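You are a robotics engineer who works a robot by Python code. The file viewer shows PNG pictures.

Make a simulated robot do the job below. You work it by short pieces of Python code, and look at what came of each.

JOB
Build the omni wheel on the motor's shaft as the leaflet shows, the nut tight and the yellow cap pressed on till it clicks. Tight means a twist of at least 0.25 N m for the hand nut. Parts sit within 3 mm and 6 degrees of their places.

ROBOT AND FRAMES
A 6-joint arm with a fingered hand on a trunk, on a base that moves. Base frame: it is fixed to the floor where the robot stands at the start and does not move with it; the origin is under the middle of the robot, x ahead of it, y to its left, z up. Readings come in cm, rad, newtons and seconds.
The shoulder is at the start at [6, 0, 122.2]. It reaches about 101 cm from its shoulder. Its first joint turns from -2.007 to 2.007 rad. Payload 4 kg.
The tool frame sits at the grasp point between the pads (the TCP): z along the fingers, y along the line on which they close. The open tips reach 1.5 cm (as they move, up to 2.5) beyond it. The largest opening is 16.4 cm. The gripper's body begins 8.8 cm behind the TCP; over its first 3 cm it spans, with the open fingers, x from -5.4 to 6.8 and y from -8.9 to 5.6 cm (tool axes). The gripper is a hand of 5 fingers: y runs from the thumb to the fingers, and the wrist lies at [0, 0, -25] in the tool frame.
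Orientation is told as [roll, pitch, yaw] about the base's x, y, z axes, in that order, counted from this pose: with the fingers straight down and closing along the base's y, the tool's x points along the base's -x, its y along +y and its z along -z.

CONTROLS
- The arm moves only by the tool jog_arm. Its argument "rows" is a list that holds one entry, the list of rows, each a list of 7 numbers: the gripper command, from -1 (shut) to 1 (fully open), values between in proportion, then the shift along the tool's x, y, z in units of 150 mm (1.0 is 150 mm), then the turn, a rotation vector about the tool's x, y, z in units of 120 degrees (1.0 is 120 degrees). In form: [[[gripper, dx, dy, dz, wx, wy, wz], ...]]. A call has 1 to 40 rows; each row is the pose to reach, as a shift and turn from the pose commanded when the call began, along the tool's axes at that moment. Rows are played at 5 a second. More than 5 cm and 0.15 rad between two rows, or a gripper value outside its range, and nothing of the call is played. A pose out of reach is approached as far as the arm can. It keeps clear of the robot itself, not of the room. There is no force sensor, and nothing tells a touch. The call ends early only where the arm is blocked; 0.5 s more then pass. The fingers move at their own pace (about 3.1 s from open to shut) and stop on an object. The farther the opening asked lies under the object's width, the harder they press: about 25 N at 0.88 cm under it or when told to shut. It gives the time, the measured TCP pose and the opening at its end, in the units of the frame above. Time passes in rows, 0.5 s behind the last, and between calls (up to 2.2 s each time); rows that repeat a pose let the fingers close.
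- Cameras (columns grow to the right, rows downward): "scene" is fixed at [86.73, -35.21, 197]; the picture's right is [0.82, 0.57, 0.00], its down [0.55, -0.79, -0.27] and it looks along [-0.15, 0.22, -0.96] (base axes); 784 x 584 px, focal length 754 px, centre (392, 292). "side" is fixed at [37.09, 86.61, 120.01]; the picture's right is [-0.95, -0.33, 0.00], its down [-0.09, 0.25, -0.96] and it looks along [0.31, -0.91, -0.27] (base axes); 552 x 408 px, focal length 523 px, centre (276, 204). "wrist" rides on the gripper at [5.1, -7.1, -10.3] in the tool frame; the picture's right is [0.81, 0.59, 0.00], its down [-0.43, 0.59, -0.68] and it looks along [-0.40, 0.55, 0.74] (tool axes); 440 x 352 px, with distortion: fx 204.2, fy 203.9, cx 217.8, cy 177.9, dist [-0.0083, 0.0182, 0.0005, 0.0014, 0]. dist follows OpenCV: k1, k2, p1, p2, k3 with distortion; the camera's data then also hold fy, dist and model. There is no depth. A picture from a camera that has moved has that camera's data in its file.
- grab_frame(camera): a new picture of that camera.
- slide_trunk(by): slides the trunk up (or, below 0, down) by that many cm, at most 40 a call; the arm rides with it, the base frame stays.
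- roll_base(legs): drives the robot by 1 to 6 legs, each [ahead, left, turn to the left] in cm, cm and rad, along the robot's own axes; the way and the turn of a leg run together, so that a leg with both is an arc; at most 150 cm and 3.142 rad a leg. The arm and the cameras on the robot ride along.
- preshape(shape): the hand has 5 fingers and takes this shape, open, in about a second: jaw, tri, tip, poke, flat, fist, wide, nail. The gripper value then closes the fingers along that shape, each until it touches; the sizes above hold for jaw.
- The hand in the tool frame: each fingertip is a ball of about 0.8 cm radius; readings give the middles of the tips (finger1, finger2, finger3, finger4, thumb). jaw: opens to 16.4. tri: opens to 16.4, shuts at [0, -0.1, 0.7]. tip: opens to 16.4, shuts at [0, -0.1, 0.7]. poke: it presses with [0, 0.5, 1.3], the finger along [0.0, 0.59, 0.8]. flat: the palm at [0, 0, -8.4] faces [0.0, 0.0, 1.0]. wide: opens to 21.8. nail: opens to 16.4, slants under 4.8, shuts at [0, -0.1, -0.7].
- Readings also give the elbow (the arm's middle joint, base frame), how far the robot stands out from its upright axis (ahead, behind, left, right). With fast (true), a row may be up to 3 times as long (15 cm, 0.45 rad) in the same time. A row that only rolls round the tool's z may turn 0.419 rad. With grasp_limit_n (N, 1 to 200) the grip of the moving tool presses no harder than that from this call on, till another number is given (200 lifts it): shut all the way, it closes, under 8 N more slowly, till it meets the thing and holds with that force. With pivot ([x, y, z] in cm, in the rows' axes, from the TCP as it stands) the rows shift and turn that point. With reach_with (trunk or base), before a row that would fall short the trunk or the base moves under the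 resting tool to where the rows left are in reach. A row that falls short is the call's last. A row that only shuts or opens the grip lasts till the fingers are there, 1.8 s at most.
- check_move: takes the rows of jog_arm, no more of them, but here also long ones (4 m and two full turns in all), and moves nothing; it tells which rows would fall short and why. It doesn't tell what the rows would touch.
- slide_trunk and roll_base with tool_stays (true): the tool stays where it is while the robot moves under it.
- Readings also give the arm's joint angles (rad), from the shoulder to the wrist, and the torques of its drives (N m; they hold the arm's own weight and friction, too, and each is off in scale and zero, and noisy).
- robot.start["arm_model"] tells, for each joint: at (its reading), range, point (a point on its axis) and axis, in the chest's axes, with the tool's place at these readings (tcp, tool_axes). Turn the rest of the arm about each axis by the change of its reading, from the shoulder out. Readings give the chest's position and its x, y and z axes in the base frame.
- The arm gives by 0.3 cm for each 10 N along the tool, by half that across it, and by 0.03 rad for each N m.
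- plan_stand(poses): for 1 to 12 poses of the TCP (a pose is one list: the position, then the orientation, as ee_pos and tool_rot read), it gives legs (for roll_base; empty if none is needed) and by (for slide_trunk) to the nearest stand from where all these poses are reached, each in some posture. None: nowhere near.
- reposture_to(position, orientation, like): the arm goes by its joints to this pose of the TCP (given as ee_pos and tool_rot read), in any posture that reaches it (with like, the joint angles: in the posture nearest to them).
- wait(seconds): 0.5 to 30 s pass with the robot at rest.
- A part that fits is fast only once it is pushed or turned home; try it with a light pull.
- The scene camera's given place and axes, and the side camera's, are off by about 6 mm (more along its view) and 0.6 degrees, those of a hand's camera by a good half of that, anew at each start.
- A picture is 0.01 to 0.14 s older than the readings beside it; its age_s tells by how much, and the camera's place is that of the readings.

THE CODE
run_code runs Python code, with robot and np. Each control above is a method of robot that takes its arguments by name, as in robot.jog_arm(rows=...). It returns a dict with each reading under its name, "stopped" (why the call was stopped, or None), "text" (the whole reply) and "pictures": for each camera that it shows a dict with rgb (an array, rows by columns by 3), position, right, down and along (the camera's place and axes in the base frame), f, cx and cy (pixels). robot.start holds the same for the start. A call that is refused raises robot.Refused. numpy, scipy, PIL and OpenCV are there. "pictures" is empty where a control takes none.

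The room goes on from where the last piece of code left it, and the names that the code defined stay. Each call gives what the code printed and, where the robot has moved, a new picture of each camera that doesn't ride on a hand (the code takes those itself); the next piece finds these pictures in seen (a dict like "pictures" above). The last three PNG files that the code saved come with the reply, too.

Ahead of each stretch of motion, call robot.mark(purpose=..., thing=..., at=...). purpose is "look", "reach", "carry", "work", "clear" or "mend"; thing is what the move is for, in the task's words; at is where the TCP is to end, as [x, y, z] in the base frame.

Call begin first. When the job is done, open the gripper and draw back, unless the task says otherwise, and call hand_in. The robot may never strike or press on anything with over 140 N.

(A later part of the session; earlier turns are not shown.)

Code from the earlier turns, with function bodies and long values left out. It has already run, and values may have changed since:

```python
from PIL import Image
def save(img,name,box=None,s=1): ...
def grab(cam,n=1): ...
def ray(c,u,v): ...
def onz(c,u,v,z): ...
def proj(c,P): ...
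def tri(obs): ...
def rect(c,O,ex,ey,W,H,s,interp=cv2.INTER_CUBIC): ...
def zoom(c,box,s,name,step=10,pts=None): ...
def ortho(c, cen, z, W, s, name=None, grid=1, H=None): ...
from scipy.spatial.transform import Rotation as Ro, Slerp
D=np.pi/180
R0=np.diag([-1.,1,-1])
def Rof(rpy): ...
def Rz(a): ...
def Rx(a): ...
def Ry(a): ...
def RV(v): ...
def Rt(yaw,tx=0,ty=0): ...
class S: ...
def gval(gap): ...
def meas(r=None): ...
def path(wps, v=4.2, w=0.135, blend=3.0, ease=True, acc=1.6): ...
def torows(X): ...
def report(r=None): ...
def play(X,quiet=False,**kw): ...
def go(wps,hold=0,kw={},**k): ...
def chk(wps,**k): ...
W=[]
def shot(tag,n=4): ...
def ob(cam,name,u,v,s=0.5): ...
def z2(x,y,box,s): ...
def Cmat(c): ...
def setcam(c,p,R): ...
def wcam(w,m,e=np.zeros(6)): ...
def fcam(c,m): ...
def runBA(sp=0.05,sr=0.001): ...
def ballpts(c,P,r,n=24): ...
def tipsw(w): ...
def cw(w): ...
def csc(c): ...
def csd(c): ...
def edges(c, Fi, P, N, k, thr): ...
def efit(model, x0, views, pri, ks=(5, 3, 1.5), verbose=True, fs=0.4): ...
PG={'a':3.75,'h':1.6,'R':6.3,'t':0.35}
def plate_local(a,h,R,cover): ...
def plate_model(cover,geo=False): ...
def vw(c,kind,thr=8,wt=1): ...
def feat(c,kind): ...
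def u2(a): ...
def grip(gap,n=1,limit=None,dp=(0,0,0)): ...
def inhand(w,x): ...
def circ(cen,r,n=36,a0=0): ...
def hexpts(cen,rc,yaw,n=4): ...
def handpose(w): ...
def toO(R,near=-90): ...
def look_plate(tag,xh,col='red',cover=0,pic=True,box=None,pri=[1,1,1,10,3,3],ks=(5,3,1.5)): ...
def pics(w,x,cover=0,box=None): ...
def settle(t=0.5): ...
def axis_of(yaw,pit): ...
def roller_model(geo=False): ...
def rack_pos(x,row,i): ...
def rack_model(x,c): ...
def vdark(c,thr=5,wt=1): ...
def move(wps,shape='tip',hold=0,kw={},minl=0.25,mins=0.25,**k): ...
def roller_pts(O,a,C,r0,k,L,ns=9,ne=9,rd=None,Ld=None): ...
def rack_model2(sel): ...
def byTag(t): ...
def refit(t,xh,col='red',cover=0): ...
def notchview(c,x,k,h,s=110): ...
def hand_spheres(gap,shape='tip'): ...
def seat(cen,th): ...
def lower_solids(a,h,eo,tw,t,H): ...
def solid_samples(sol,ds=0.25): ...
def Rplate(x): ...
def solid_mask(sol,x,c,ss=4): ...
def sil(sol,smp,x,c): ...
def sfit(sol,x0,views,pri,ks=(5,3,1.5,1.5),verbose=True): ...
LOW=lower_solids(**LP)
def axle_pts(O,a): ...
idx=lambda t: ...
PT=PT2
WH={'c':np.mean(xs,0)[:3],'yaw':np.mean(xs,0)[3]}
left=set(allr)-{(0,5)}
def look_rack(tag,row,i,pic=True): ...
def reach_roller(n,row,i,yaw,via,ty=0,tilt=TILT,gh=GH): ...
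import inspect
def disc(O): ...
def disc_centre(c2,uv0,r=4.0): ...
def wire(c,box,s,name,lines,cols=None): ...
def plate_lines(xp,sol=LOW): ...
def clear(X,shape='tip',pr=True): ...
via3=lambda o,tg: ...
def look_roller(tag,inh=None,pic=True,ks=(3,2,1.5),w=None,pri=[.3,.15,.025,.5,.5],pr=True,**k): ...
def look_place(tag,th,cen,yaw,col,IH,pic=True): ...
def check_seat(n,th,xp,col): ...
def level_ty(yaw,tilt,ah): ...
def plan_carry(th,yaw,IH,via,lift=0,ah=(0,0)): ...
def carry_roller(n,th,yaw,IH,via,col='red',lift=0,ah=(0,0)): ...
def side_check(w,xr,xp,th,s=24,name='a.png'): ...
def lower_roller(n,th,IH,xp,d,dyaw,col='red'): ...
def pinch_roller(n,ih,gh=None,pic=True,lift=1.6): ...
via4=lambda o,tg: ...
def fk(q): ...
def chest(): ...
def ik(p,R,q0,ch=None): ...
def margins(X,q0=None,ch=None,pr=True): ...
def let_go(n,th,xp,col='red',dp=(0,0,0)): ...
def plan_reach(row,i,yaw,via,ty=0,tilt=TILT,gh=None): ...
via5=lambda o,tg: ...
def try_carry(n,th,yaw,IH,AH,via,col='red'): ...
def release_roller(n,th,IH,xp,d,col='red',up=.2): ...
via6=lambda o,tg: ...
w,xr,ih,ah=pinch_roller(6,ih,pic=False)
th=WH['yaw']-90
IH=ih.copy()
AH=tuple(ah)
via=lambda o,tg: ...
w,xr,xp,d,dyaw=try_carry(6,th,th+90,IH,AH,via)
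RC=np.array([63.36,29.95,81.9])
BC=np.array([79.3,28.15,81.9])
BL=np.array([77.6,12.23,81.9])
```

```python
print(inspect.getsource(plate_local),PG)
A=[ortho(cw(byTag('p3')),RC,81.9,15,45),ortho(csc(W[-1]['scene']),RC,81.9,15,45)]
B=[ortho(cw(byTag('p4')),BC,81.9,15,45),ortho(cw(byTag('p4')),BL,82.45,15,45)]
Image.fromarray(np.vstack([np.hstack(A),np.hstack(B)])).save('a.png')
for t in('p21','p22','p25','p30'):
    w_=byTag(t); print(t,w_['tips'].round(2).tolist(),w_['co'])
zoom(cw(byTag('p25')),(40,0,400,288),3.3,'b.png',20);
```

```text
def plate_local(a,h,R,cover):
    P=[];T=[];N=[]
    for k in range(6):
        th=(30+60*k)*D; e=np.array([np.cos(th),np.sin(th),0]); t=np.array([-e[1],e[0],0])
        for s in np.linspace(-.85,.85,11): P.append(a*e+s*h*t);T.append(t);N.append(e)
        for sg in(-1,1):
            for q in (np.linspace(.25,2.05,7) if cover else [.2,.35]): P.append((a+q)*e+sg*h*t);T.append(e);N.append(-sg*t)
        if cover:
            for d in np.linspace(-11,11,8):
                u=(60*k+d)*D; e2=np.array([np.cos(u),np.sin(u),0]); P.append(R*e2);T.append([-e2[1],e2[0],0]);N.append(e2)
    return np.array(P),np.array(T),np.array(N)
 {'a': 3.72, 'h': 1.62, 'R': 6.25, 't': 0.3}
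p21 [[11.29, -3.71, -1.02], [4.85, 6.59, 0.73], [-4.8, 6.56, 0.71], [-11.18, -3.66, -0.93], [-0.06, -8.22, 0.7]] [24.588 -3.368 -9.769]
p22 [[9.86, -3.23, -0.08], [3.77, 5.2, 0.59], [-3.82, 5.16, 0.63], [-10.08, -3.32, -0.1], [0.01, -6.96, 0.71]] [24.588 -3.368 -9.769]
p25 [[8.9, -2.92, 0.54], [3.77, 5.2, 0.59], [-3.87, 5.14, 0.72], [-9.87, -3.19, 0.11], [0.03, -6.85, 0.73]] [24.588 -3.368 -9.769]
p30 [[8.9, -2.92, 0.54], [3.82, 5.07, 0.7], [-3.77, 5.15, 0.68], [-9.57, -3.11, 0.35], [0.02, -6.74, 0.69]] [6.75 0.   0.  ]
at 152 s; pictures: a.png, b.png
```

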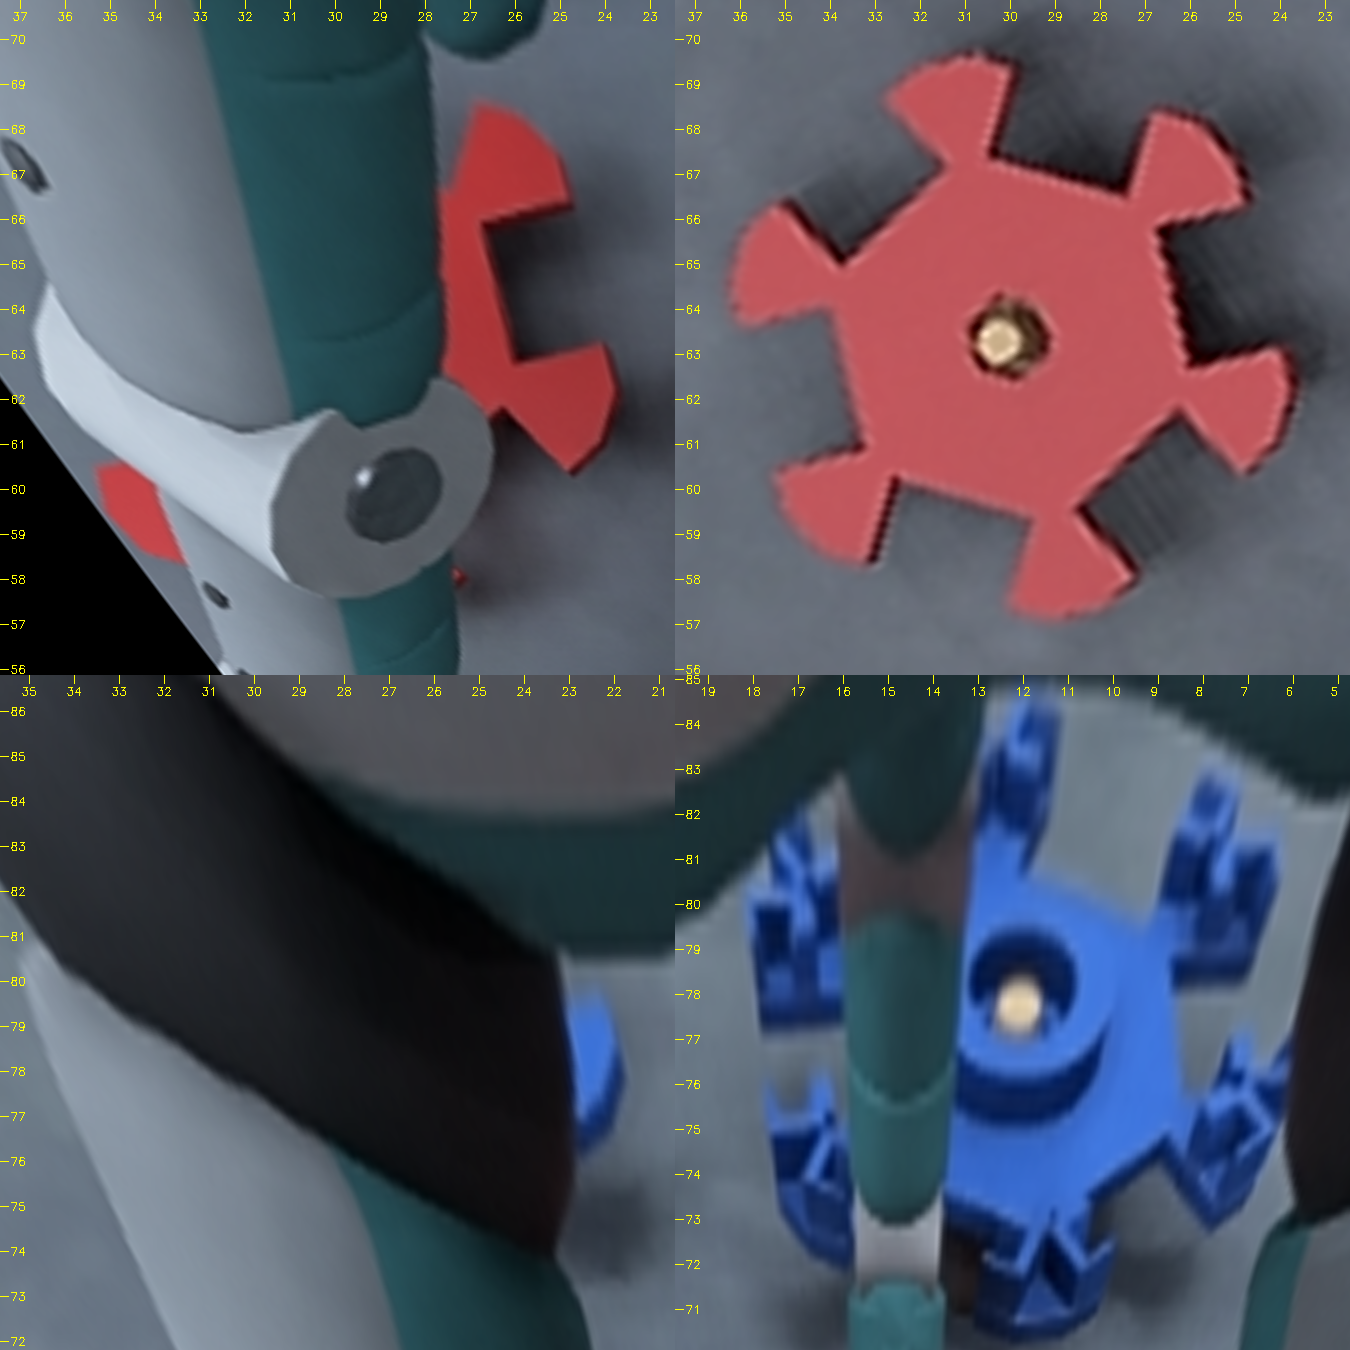

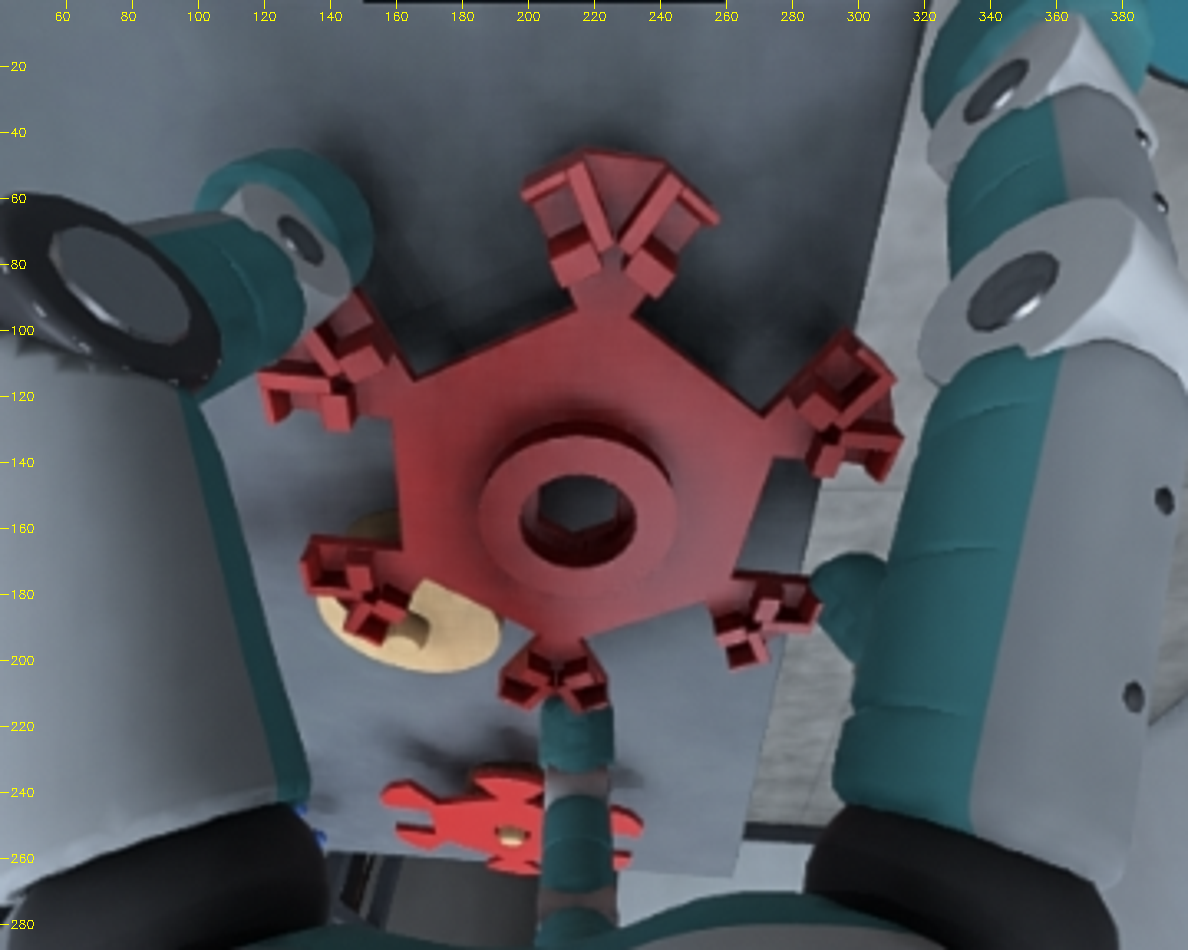

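```python
COV=[LOW[0]]
def ih2w(w,ih,dy,tilt=(0,0)):
    p,R=handpose(w); a=Ro.from_matrix(R@R0.T).as_euler('xyz'); n=-R[:,2]
    return np.array([*(p+R@np.array(ih)),a[2]/D+dy,-np.arcsin(n[1])/D,np.arcsin(n[0])/D])
for t in('p22','p23','p24','p25','p26','p27','p28','p29','p30'):
    w_=byTag(t); x,pp=sfit(LOW,ih2w(w_,[.2,-.2,1.],-12),[vw(cw(w_),'red')],[.5,.5,.5,3,3,3],verbose=False,ks=(8,5,3,1.5,1.5))
    ih=inhand(w_,x); T=(tipsw(w_)[[1,2,4]]-x[:3])@Rplate(x)
    ang=np.degrees(np.arctan2(T[:,1],T[:,0])); print(t,ih[0].round(2),round(ih[1],1),ih[2].round(1),'tips r',np.hypot(T[:,0],T[:,1]).round(2),'ang from arm',((ang+30)%60-30).round(1),'z',T[:,2].round(2))
w_=byTag('p21'); x,pp=sfit(LOW,ih2w(w_,[.2,-.2,1.],-12),[vw(cw(w_),'red')],[.5,.5,.5,3,3,3],verbose=False,ks=(8,5,3,1.5,1.5)); print(inhand(w_,x))
for t in('p4','p5','p6','p7'):
    w_=byTag(t); print(t,w_['tips'][[1,2,4]].tolist(),w_['cp'],w_['co'])
zoom(cw(byTag('p4')),(40,0,400,288),3,'a.png',20);zoom(cw(byTag('p5')),(40,0,400,288),3,'b.png',20);
```

```text
p22 [ 0.2  -0.21  1.04] -12.3 [0.4 0.2] tips r [6.48 6.71 6.75] ang from arm [ 16.    5.8 -15.8] z [0.49 0.39 0.31]
p23 [ 0.19 -0.21  1.04] -12.3 [0.4 0.1] tips r [6.48 6.71 6.65] ang from arm [ 16.    5.7 -15.9] z [0.49 0.39 0.28]
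p24 [ 0.2  -0.21  1.04] -12.3 [0.5 0.2] tips r [6.48 6.71 6.66] ang from arm [ 16.    5.7 -15.8] z [0.49 0.39 0.28]
p25 [ 0.19 -0.23  1.06] -12.4 [0.5 0.1] tips r [6.5  6.73 6.62] ang from arm [ 16.    5.5 -16. ] z [0.51 0.31 0.32]
p26 [ 0.19 -0.23  1.06] -12.3 [0.6 0.1] tips r [6.5  6.73 6.62] ang from arm [ 16.    5.5 -16. ] z [0.51 0.31 0.32]
p27 [ 0.18 -0.25  1.06] -12.6 [0.4 0. ] tips r [6.53 6.69 6.6 ] ang from arm [ 15.9   6.4 -16.1] z [0.5  0.35 0.32]
p28 [ 0.18 -0.26  1.06] -12.5 [0.4 0.1] tips r [6.43 6.7  6.6 ] ang from arm [ 16.5   6.3 -16.1] z [0.38 0.36 0.32]
p29 [ 0.13 -0.24  1.03] -12.8 [0.4 0.2] tips r [6.51 6.65 6.51] ang from arm [ 16.9   6.8 -16.2] z [0.4  0.34 0.32]
p30 [ 0.12 -0.24  0.98] -12.6 [0.3 0.7] tips r [6.47 6.64 6.51] ang from arm [ 17.5   6.7 -16.6] z [0.36 0.34 0.21]
(array([0.368, 0.104, 0.999]), np.float64(-11.924141349196262), array([0.555, 0.319]))
p4 [[4.04, 5.45, 0.74], [-4.0, 5.54, 0.59], [0.0, -6.87, 0.75]] [62.779 14.858 82.45 ] [-54.2   0.    0. ]
p5 [[3.37, 4.68, 0.67], [-3.42, 4.71, 0.59], [-0.05, -5.7, 0.71]] [62.679 14.708 82.45 ] [-54.2   0.    0. ]
p6 [[3.26, 4.26, 0.72], [-3.11, 4.29, 0.76], [-0.03, -5.37, 0.69]] [66.167 -8.999 94.5  ] [-66.19   0.     0.  ]
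p7 [[1.91, 2.59, -0.57], [-1.92, 2.54, -0.6], [0.07, -3.32, -0.46]] [55.58   9.839 86.162] [-84.632 -11.18    7.235]
at 152 s; pictures: a.png, b.png
```

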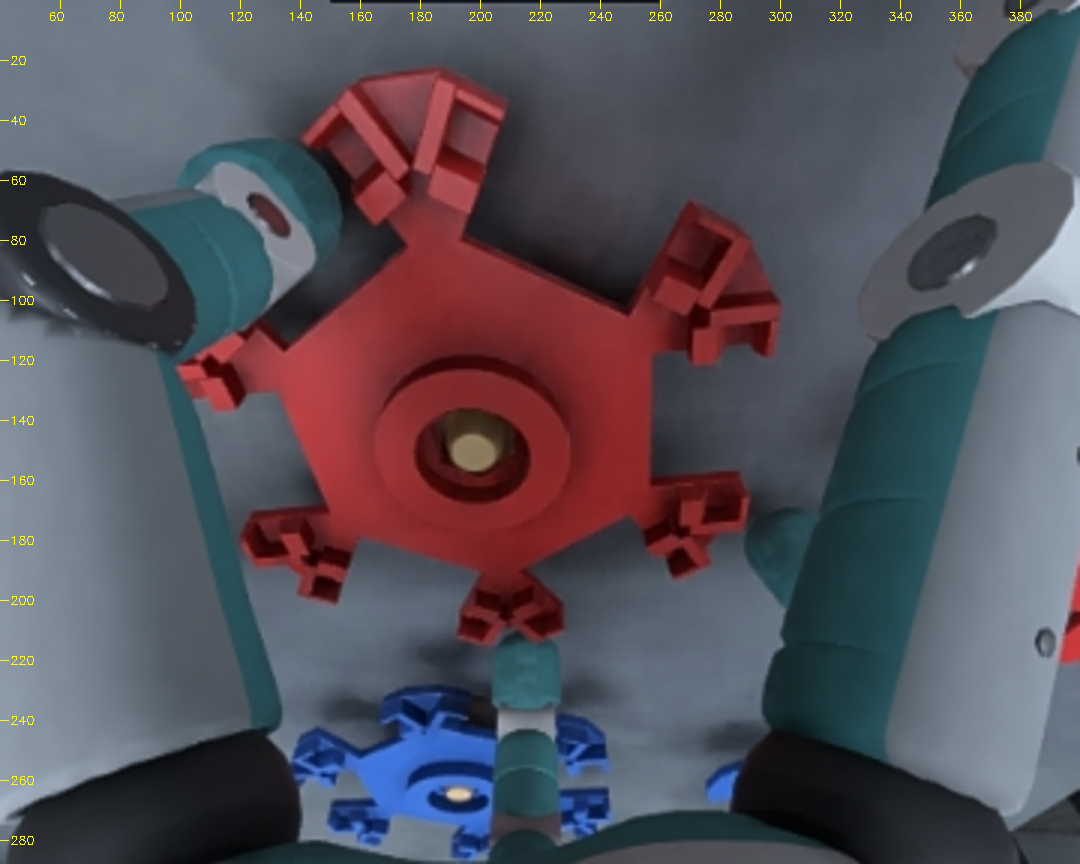

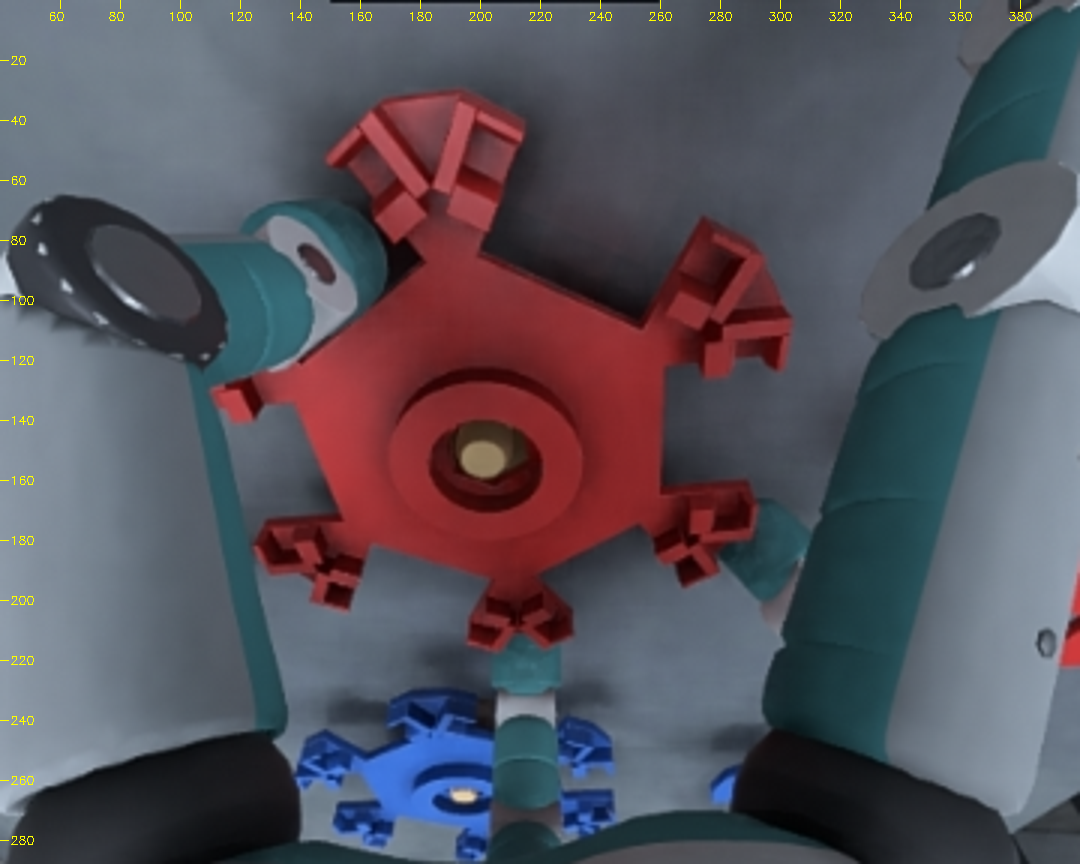

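```python
sc_=grab('scene',8); sd_=grab('side',8)
def scaled(sol,s,t=None): return [(p*s,z0 if t is None else -t,z1) for p,z0,z1 in sol]
def sres(sol,x0,views,pri):
    smp=solid_samples(sol); x,pp=sfit(sol,x0,views,pri,ks=(2,1.5,1.5),verbose=True); return x
for s in(.97,.985,1.0):
    for nm,P,col in(('red',RC,'red'),('blue',BC,'blue')):
        print(s,nm,end=' '); x=sres(scaled(COV,s),[*P,13.8,0,0],[vw(csc(sc_),col),vw(csd(sd_),col)],[.3,.3,.3,2,.05,.05])
for t in('p3','p4','p5'):
    for s in(.97,.985,1.0):
        print(t,s,end=' '); sfit(scaled(LOW,s),[61.58,13.96,81.9,-54.2+0,0,0],[vw(cw(byTag(t)),'red')],[.5,.5,.5,3,.1,.1],ks=(8,5,3,1.5,1.5))
```

```text
0.97 red sfit [63.353 30.006 82.009 13.744 -0.012 -0.   ] bias 0.20 n [265, 217] medres 0.364 sig [0.008 0.012 0.009 0.132]
0.97 blue sfit [79.331 28.238 81.999 13.753  0.006  0.005] bias 0.23 n [272, 213] medres 0.347 sig [0.011 0.011 0.009 0.157]
0.985 red sfit [63.355 29.991 82.005 13.672  0.002  0.016] bias 0.02 n [275, 222] medres 0.163 sig [0.006 0.007 0.006 0.076]
0.985 blue sfit [79.32  28.226 82.012 13.678 -0.013  0.132] bias 0.02 n [282, 215] medres 0.15 sig [0.006 0.007 0.007 0.077]
1.0 red sfit [63.357 29.99  82.005 13.65   0.005  0.043] bias -0.15 n [278, 223] medres 0.22 sig [0.006 0.008 0.007 0.085]
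1.0 blue sfit [79.317 28.221 82.018 13.666 -0.031  0.286] bias -0.16 n [288, 228] medres 0.197 sig [0.007 0.007 0.007 0.092]
p3 0.97 sfit [ 61.405  14.022  82.592 -54.275  -0.064   0.052] bias 0.16 n [295] medres 0.158 sig [0.007 0.005 0.018 0.055]
p3 0.985 sfit [ 61.526  13.982  82.312 -54.269  -0.081   0.051] bias 0.17 n [301] medres 0.162 sig [0.007 0.005 0.018 0.057]
p3 1.0 sfit [ 61.647  13.942  82.032 -54.274  -0.076   0.053] bias 0.17 n [303] medres 0.159 sig [0.007 0.005 0.019 0.056]
p4 0.97 sfit [ 61.477  13.886  82.375 -54.368  -0.185  -0.035] bias 0.23 n [254] medres 0.173 sig [0.005 0.003 0.009 0.04 ]
p4 0.985 sfit [ 61.588  13.866  82.211 -54.369  -0.182  -0.035] bias 0.24 n [260] medres 0.191 sig [0.005 0.004 0.009 0.04 ]
p4 1.0 sfit [ 61.701  13.846  82.047 -54.366  -0.171  -0.028] bias 0.26 n [264] medres 0.192 sig [0.005 0.004 0.009 0.039]
p5 0.97 sfit [ 61.504  14.117  82.383 -54.335  -0.132   0.031] bias 0.21 n [246] medres 0.221 sig [0.005 0.004 0.009 0.048]
p5 0.985 sfit [ 61.62   14.101  82.218 -54.339  -0.122   0.024] bias 0.23 n [251] medres 0.219 sig [0.005 0.004 0.01  0.047]
p5 1.0 sfit [ 61.736  14.085  82.054 -54.337  -0.106   0.034] bias 0.26 n [261] medres 0.217 sig [0.005 0.003 0.01  0.045]
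at 152 s; pictures: none, as the robot has not moved
```

```python
COVs=scaled(COV,.986); LOWs=scaled(LOW,.986); SHX=np.array([65.08,-9.54])
def plate_look(tag,sol,x0,col,pri=[.5,.5,.5,3,.3,.3],ks=(8,5,3,1.5,1.5),pic=True,w=None):
    w=w or shot(tag); c=cw(w)
    if len(x0)==4: x0=ih2w(w,x0[:3],x0[3])
    x,pp=sfit(sol,x0,[vw(c,col)],pri,ks=ks); ih=inhand(w,x); T=(tipsw(w)[[1,2,4]]-x[:3])@Rplate(x); ang=np.degrees(np.arctan2(T[:,1],T[:,0]))
    print('in hand',ih[0].round(2),'yaw %.1f'%((ih[1]+30)%60-30),'tilt',ih[2].round(1),'| tips r',np.hypot(T[:,0],T[:,1]).round(2),'ang',((ang+30)%60-30).round(1),'z',T[:,2].round(2),'gap',S.r['finger_gap'])
    if pic:
        zoom(c,(60,0,380,260),3.5,'a.png',20,pts=pp[0]); c2=csd(w['side']); u,v=proj(c2,x[None,:3])[0].astype(int); zoom(c2,(u-60,v-45,u+60,v+30),8,'b.png')
    return w,x,ih
GP=np.array([.42,-.1,.5])
RC=np.array([63.36,29.99,82.2]); o=np.array([13.7+12.2-60,0,0]); tg=RC-Rt(*o)@GP; g=gval(15.0)
wps=[(np.array([64.3,-16.2,97.]),(-8,-12,0),gval(5)),(np.array([63.5,5,97.]),(-22,0,0),gval(11.5)),(tg+[0,-2,9],o,g),(tg+[0,0,3.0],o,g,2)]
X=path(wps); clear(X); margins(X)
robot.mark(purpose='reach',thing='red cover',at=list(map(float,tg)))
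move(wps,kw={'grasp_limit_n':8})
w,x,ih=plate_look('c1',COVs,[*RC,13.7,0,0],'red')
```

```text
rows 18 clear: leaflet 5.1 shaft 2.4 table 3.9 wheel 2.6 (row 0; inner rows 7.0)
joint margins [1.48 0.99 9.   0.91 2.51 0.49 0.92] max step [0.08 0.07 0.   0.07 0.05 0.04 0.14] ik err 0.00 end [-0.48  1.07  0.    1.26 -0.    0.81 -0.5 ]
rows 18 clear: leaflet 5.1 shaft 2.4 table 3.9 wheel 2.6 (row 0; inner rows 7.0)
t 155.9 pos [63.72 29.86 85.71] err [-0.044  0.023  0.01 ] roterr(deg) [-0.046  0.239 -0.163] gap 14.77 stopped None
sfit [63.265 29.85  82.247 13.737 -0.264  0.15 ] bias -0.02 n [235] medres 0.174 sig [0.006 0.005 0.015 0.057]
in hand [ 0.32 -0.3   3.47] yaw -12.0 tilt [0.2 0.1] | tips r [8.33 8.76 8.09] ang [ 14.9   5.8 -15.2] z [2.79 2.77 2.82] gap 14.77
at 156 s; pictures: scene, side, a.png, b.png
```

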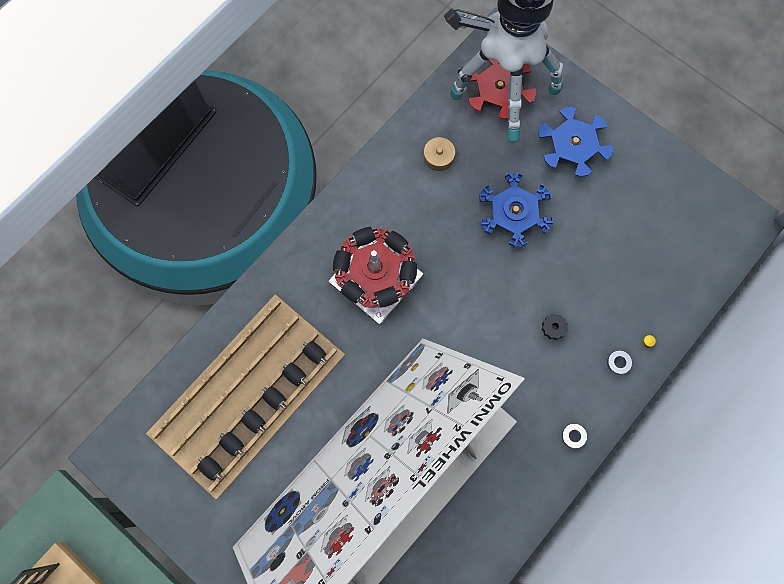

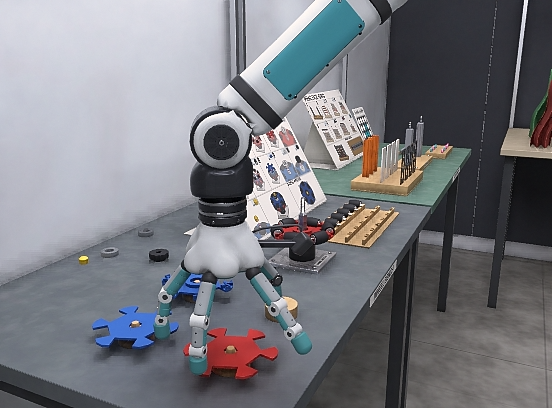

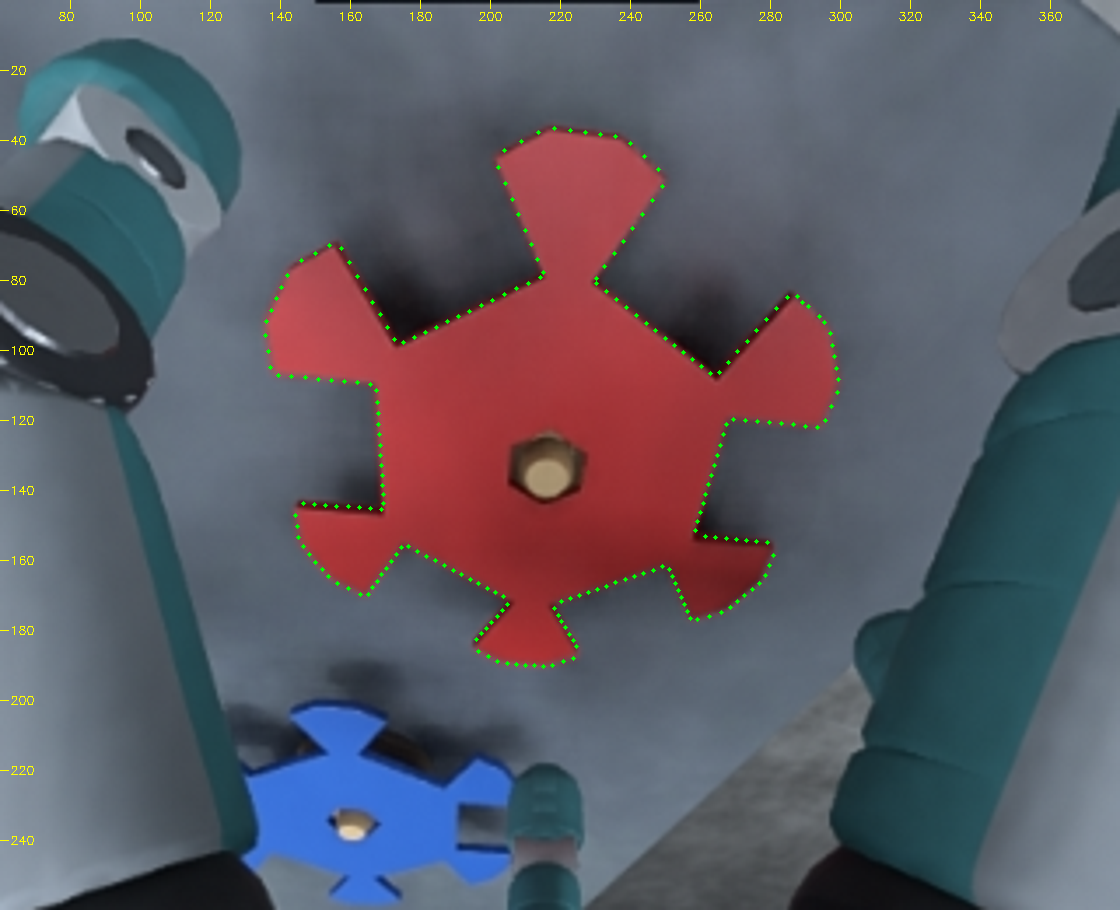

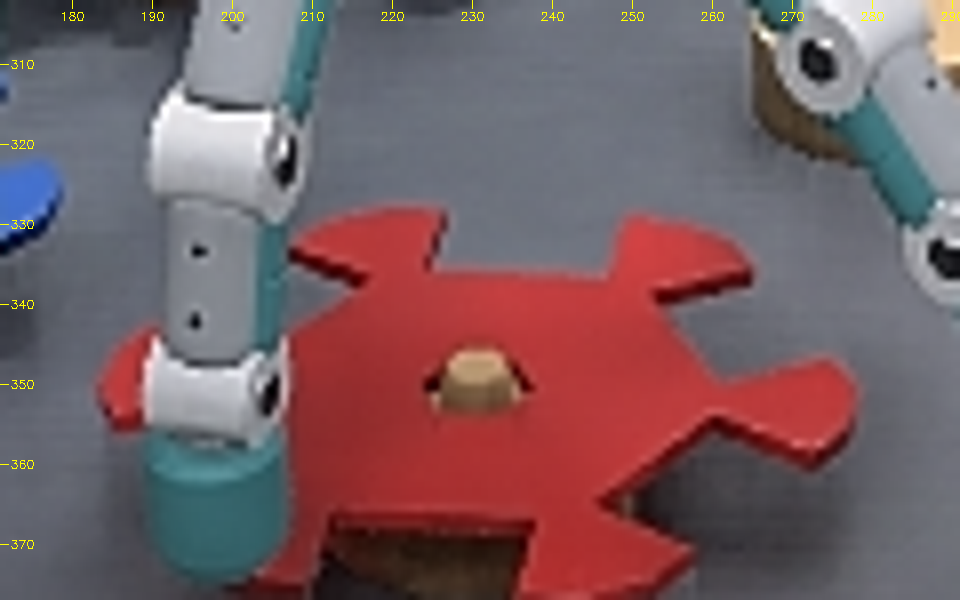

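```python
GP=np.array([.3,-.18,.5])
def pinch_plate(ih,GP,gap=10.6,limit=8):
    R=Rt(*S.o); d=ih[0]-GP; assert np.abs(d[:2]).max()<.7 and 2<d[2]<3.6
    o=S.o+[((ih[1]+30)%60-30)+12.2,0,0]; assert abs(o[0]-S.o[0])<3
    X=path([(S.p+R@(d*[1,1,.4]),o,gval(14.2),1.2),(S.p+R@d,o,gval(13.6),1.0)],blend=.5)
    X=np.vstack([X,X[-1]]+[np.r_[X[-1,:6],gval(gap)]]*2)
    play(X,grasp_limit_n=limit); print(S.r['fingertips'])
pinch_plate(ih,GP)
w,x,ih=plate_look('c2',COVs,[*GP,-12.2],'red',pri=[.5,.5,.5,3,2,2])
```

```text
t 158.8 pos [63.74 30.1  82.67] err [ 0.061  0.349 -0.059] roterr(deg) [-0.047  0.239  0.035] gap 11.14 stopped None
[[10.04, -3.21, -0.02], [3.77, 4.89, 0.77], [-3.81, 5.11, 0.73], [-10.05, -3.18, -0.06], [-0.01, -5.9, 0.74]]
sfit [ 63.295  29.664  82.295 -43.173   0.614  -1.421] bias -0.00 n [218] medres 0.15 sig [0.006 0.005 0.012 0.05 ]
in hand [ 0.1  -0.55  0.36] yaw -9.3 tilt [ 1.1 -1.5] | tips r [6.56 6.86 5.36] ang [ 13.5   4.7 -19.6] z [-0.48 -0.59 -0.24] gap 11.14
at 159 s; pictures: scene, side, a.png, b.png
```

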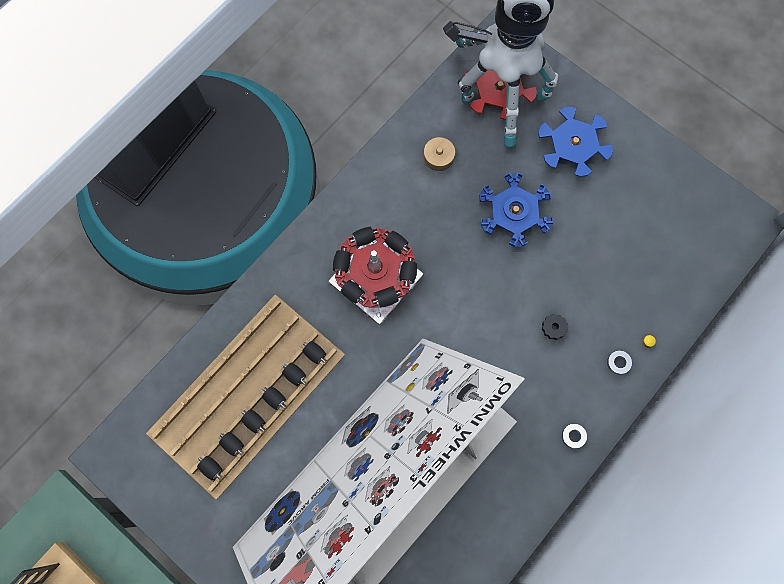

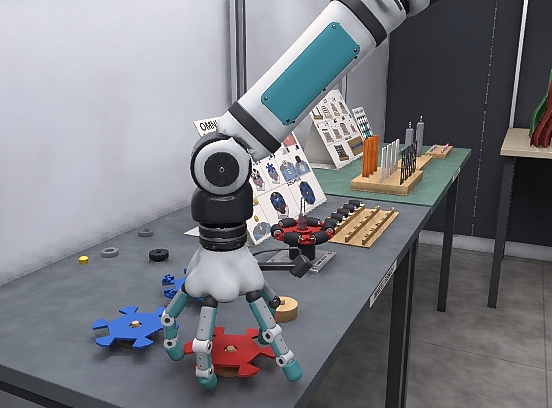

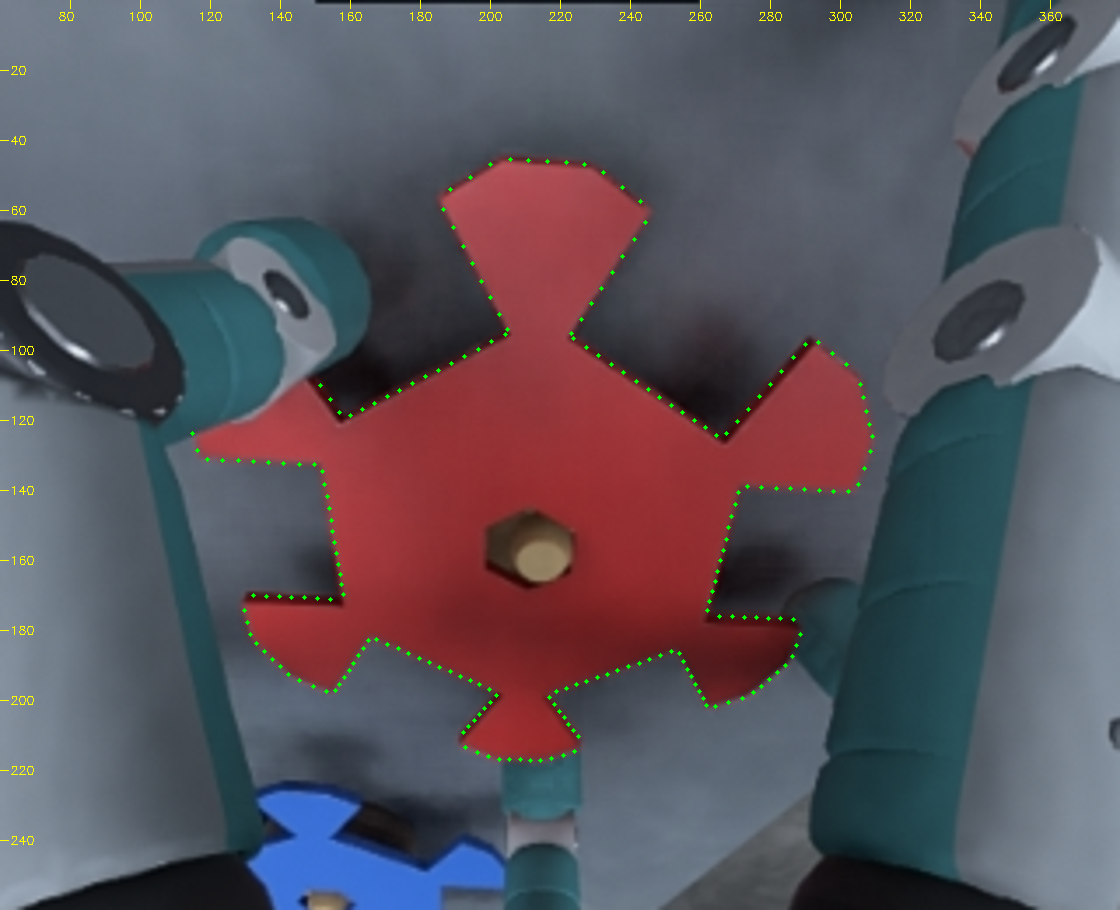

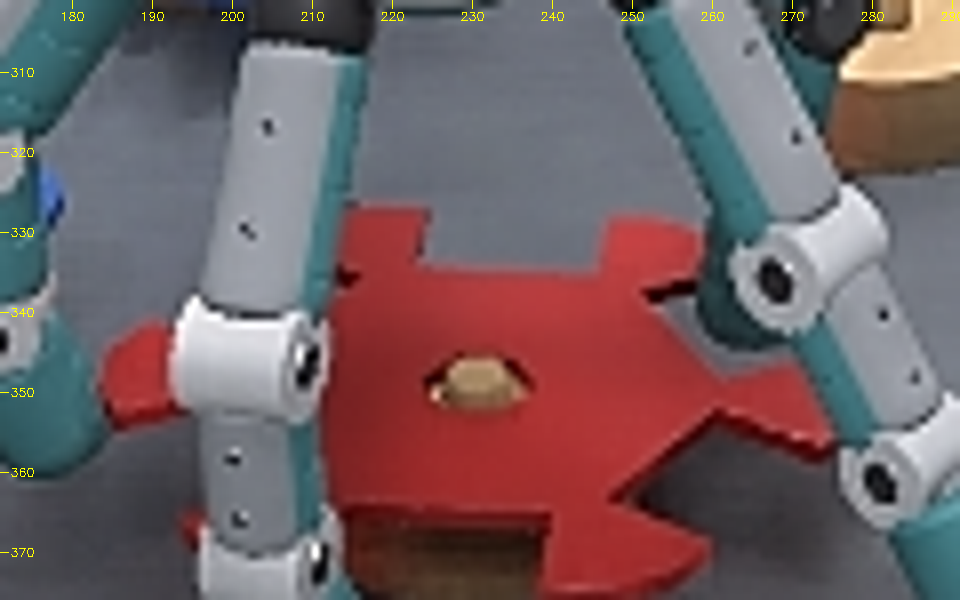

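```python
w,x,ih=plate_look('c3',COVs,x,'red',pri=[.5,.5,.5,3,2,2],pic=False)
print(w['position'],W[-2]['position'],{k:v for k,v in w.items() if k in('age_s',)})
a=zoom(cw(w),(90,40,230,180),5,None,10,pts=ballpts(cw(w),tipsw(w)[4],.8)); b=zoom(cw(byTag('c2')),(90,40,230,180),5,None,10,pts=ballpts(cw(W[-2]),tipsw(W[-2])[4],.8))
Image.fromarray(np.hstack([b,a])).save('a.png')
r=robot.grab_frame(camera='wrist'); print(r['text'])
```

```text
sfit [ 63.294  29.665  82.296 -43.17    0.622  -1.429] bias -0.01 n [218] medres 0.163 sig [0.007 0.005 0.013 0.05 ]
in hand [ 0.1  -0.55  0.36] yaw -9.3 tilt [ 1.1 -1.5] | tips r [6.56 6.86 5.36] ang [ 13.4   4.7 -19.6] z [-0.48 -0.59 -0.24] gap 11.14
[55.55 27.   93.  ] [55.55 27.   93.  ] {'age_s': 0.033}
taken
at 159 s; pictures: a.png
```

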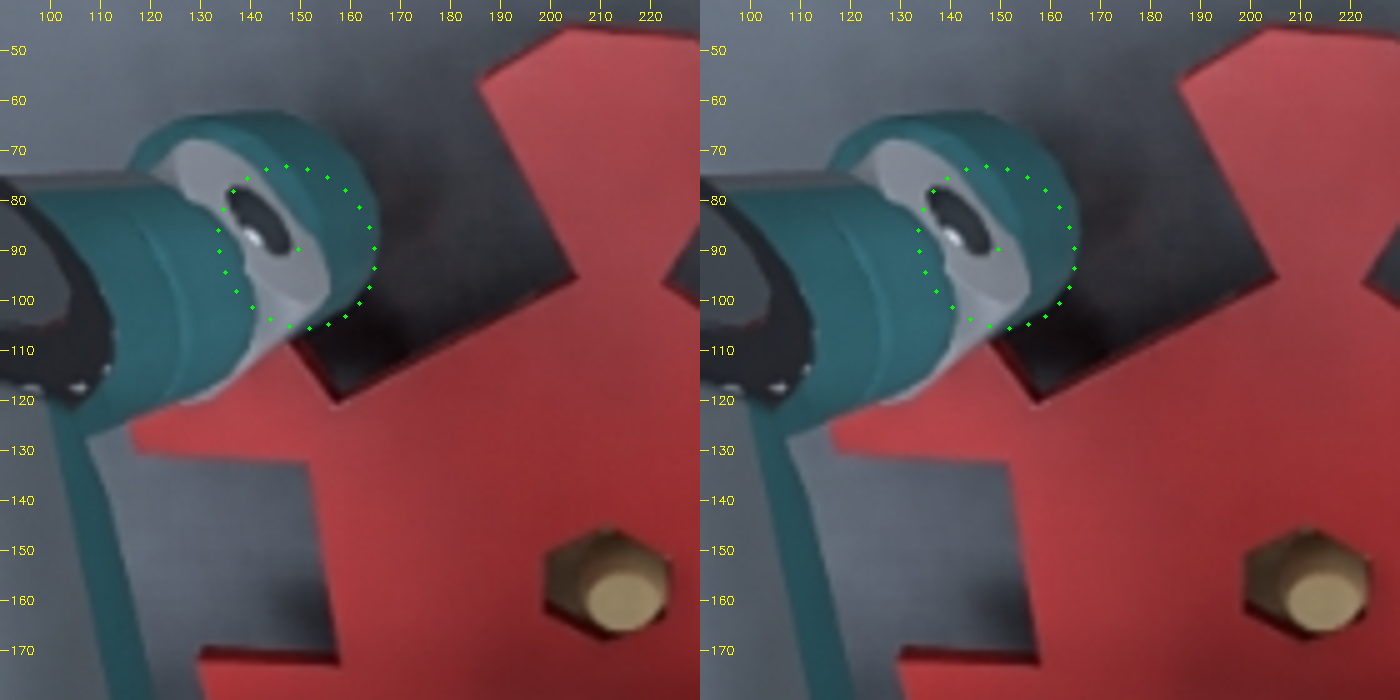

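```python
def teal(c):
    a=c['rgb'].astype(np.float32); return (a[...,1]+a[...,2])/2-a[...,0]
out=[]
for t in('c1','c2'):
    w_=byTag(t); xw,_=sfit(COVs,[*RC,13.7 if t=='c1' else 16.8,0,0],[vw(cw(w_),'red')],[.5,.5,.5,3,2,2],verbose=False,ks=(8,5,3,1.5,1.5))
    c2=csd(w_['side']); al=(xw[:3]-c2['position']); al/=np.linalg.norm(al)
    xs,pp=sfit(COVs,xw,[vw(c2,'red')],[.3,.1,.3,.05,.05,.05],ks=(2.5,2,1.5,1.5))
    off=xs[:3]-xw[:3]; off-=al*(off@al); print('offset',off)
    p,R=handpose(w_); L=[]
    for k,ang in((1,54),(2,126)):
        e=u2(ang); r0=np.hypot(*w_['tips'][k][:2])
        def m(y,c):
            C=p+off+R@(e*y[0]+[0,0,y[1]]+u2(ang+90)*y[3]); v=C-c['position']; v/=np.linalg.norm(v)
            dn=np.array([0,0,-1.]); dn-=v*(dn@v); dn/=np.linalg.norm(dn); rt=np.cross(dn,v)
            tt=np.radians(np.linspace(-80,80,17)); N=np.outer(np.cos(tt),dn)+np.outer(np.sin(tt),rt)
            return C+y[2]*N,np.cross(N,v),N
        y,E=efit(m,[r0+.3,.7,1.0,0],[(c2,teal(c2),4,1)],[.1 if k==1 else .3,.4,.3,.3 if k==1 else .05],ks=(3,2,1.5))
        print(t,k,'reported',r0,w_['tips'][k][2],'fit r,z,radius,lat',y); L+= [m(y,c2)[0]]
    out.append(wire(c2,(160,315,250,395),8,'a.png',L))
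Image.fromarray(np.hstack(out)).save('a.png')
```

```text
sfit [63.232 30.256 82.146 13.702 -0.304  0.158] bias -0.05 n [184] medres 0.15 sig [0.057 0.131 0.086 0.073]
offset [ 0.066  0.191 -0.244]
fit [ 8.57   0.563  1.029 -0.035] n [17] medres 0.039
c1 1 reported 8.277052615514776 0.71 fit r,z,radius,lat [ 8.57   0.563  1.029 -0.035]
fit [8.43  0.465 1.138 0.002] n [15] medres 0.176
c1 2 reported 8.322169188378712 0.69 fit r,z,radius,lat [8.43  0.465 1.138 0.002]
sfit [63.37  29.871 82.122 16.832  0.601 -1.415] bias 0.02 n [149] medres 0.15 sig [0.064 0.142 0.093 0.047]
offset [ 0.092  0.171 -0.196]
fit [ 6.472  0.821  1.021 -0.217] n [17] medres 0.08
c2 1 reported 6.174544517614234 0.77 fit r,z,radius,lat [ 6.472  0.821  1.021 -0.217]
fit [6.668 0.617 1.018 0.001] n [17] medres 0.109
c2 2 reported 6.374025415700819 0.73 fit r,z,radius,lat [6.668 0.617 1.018 0.001]
at 159 s; pictures: a.png
```

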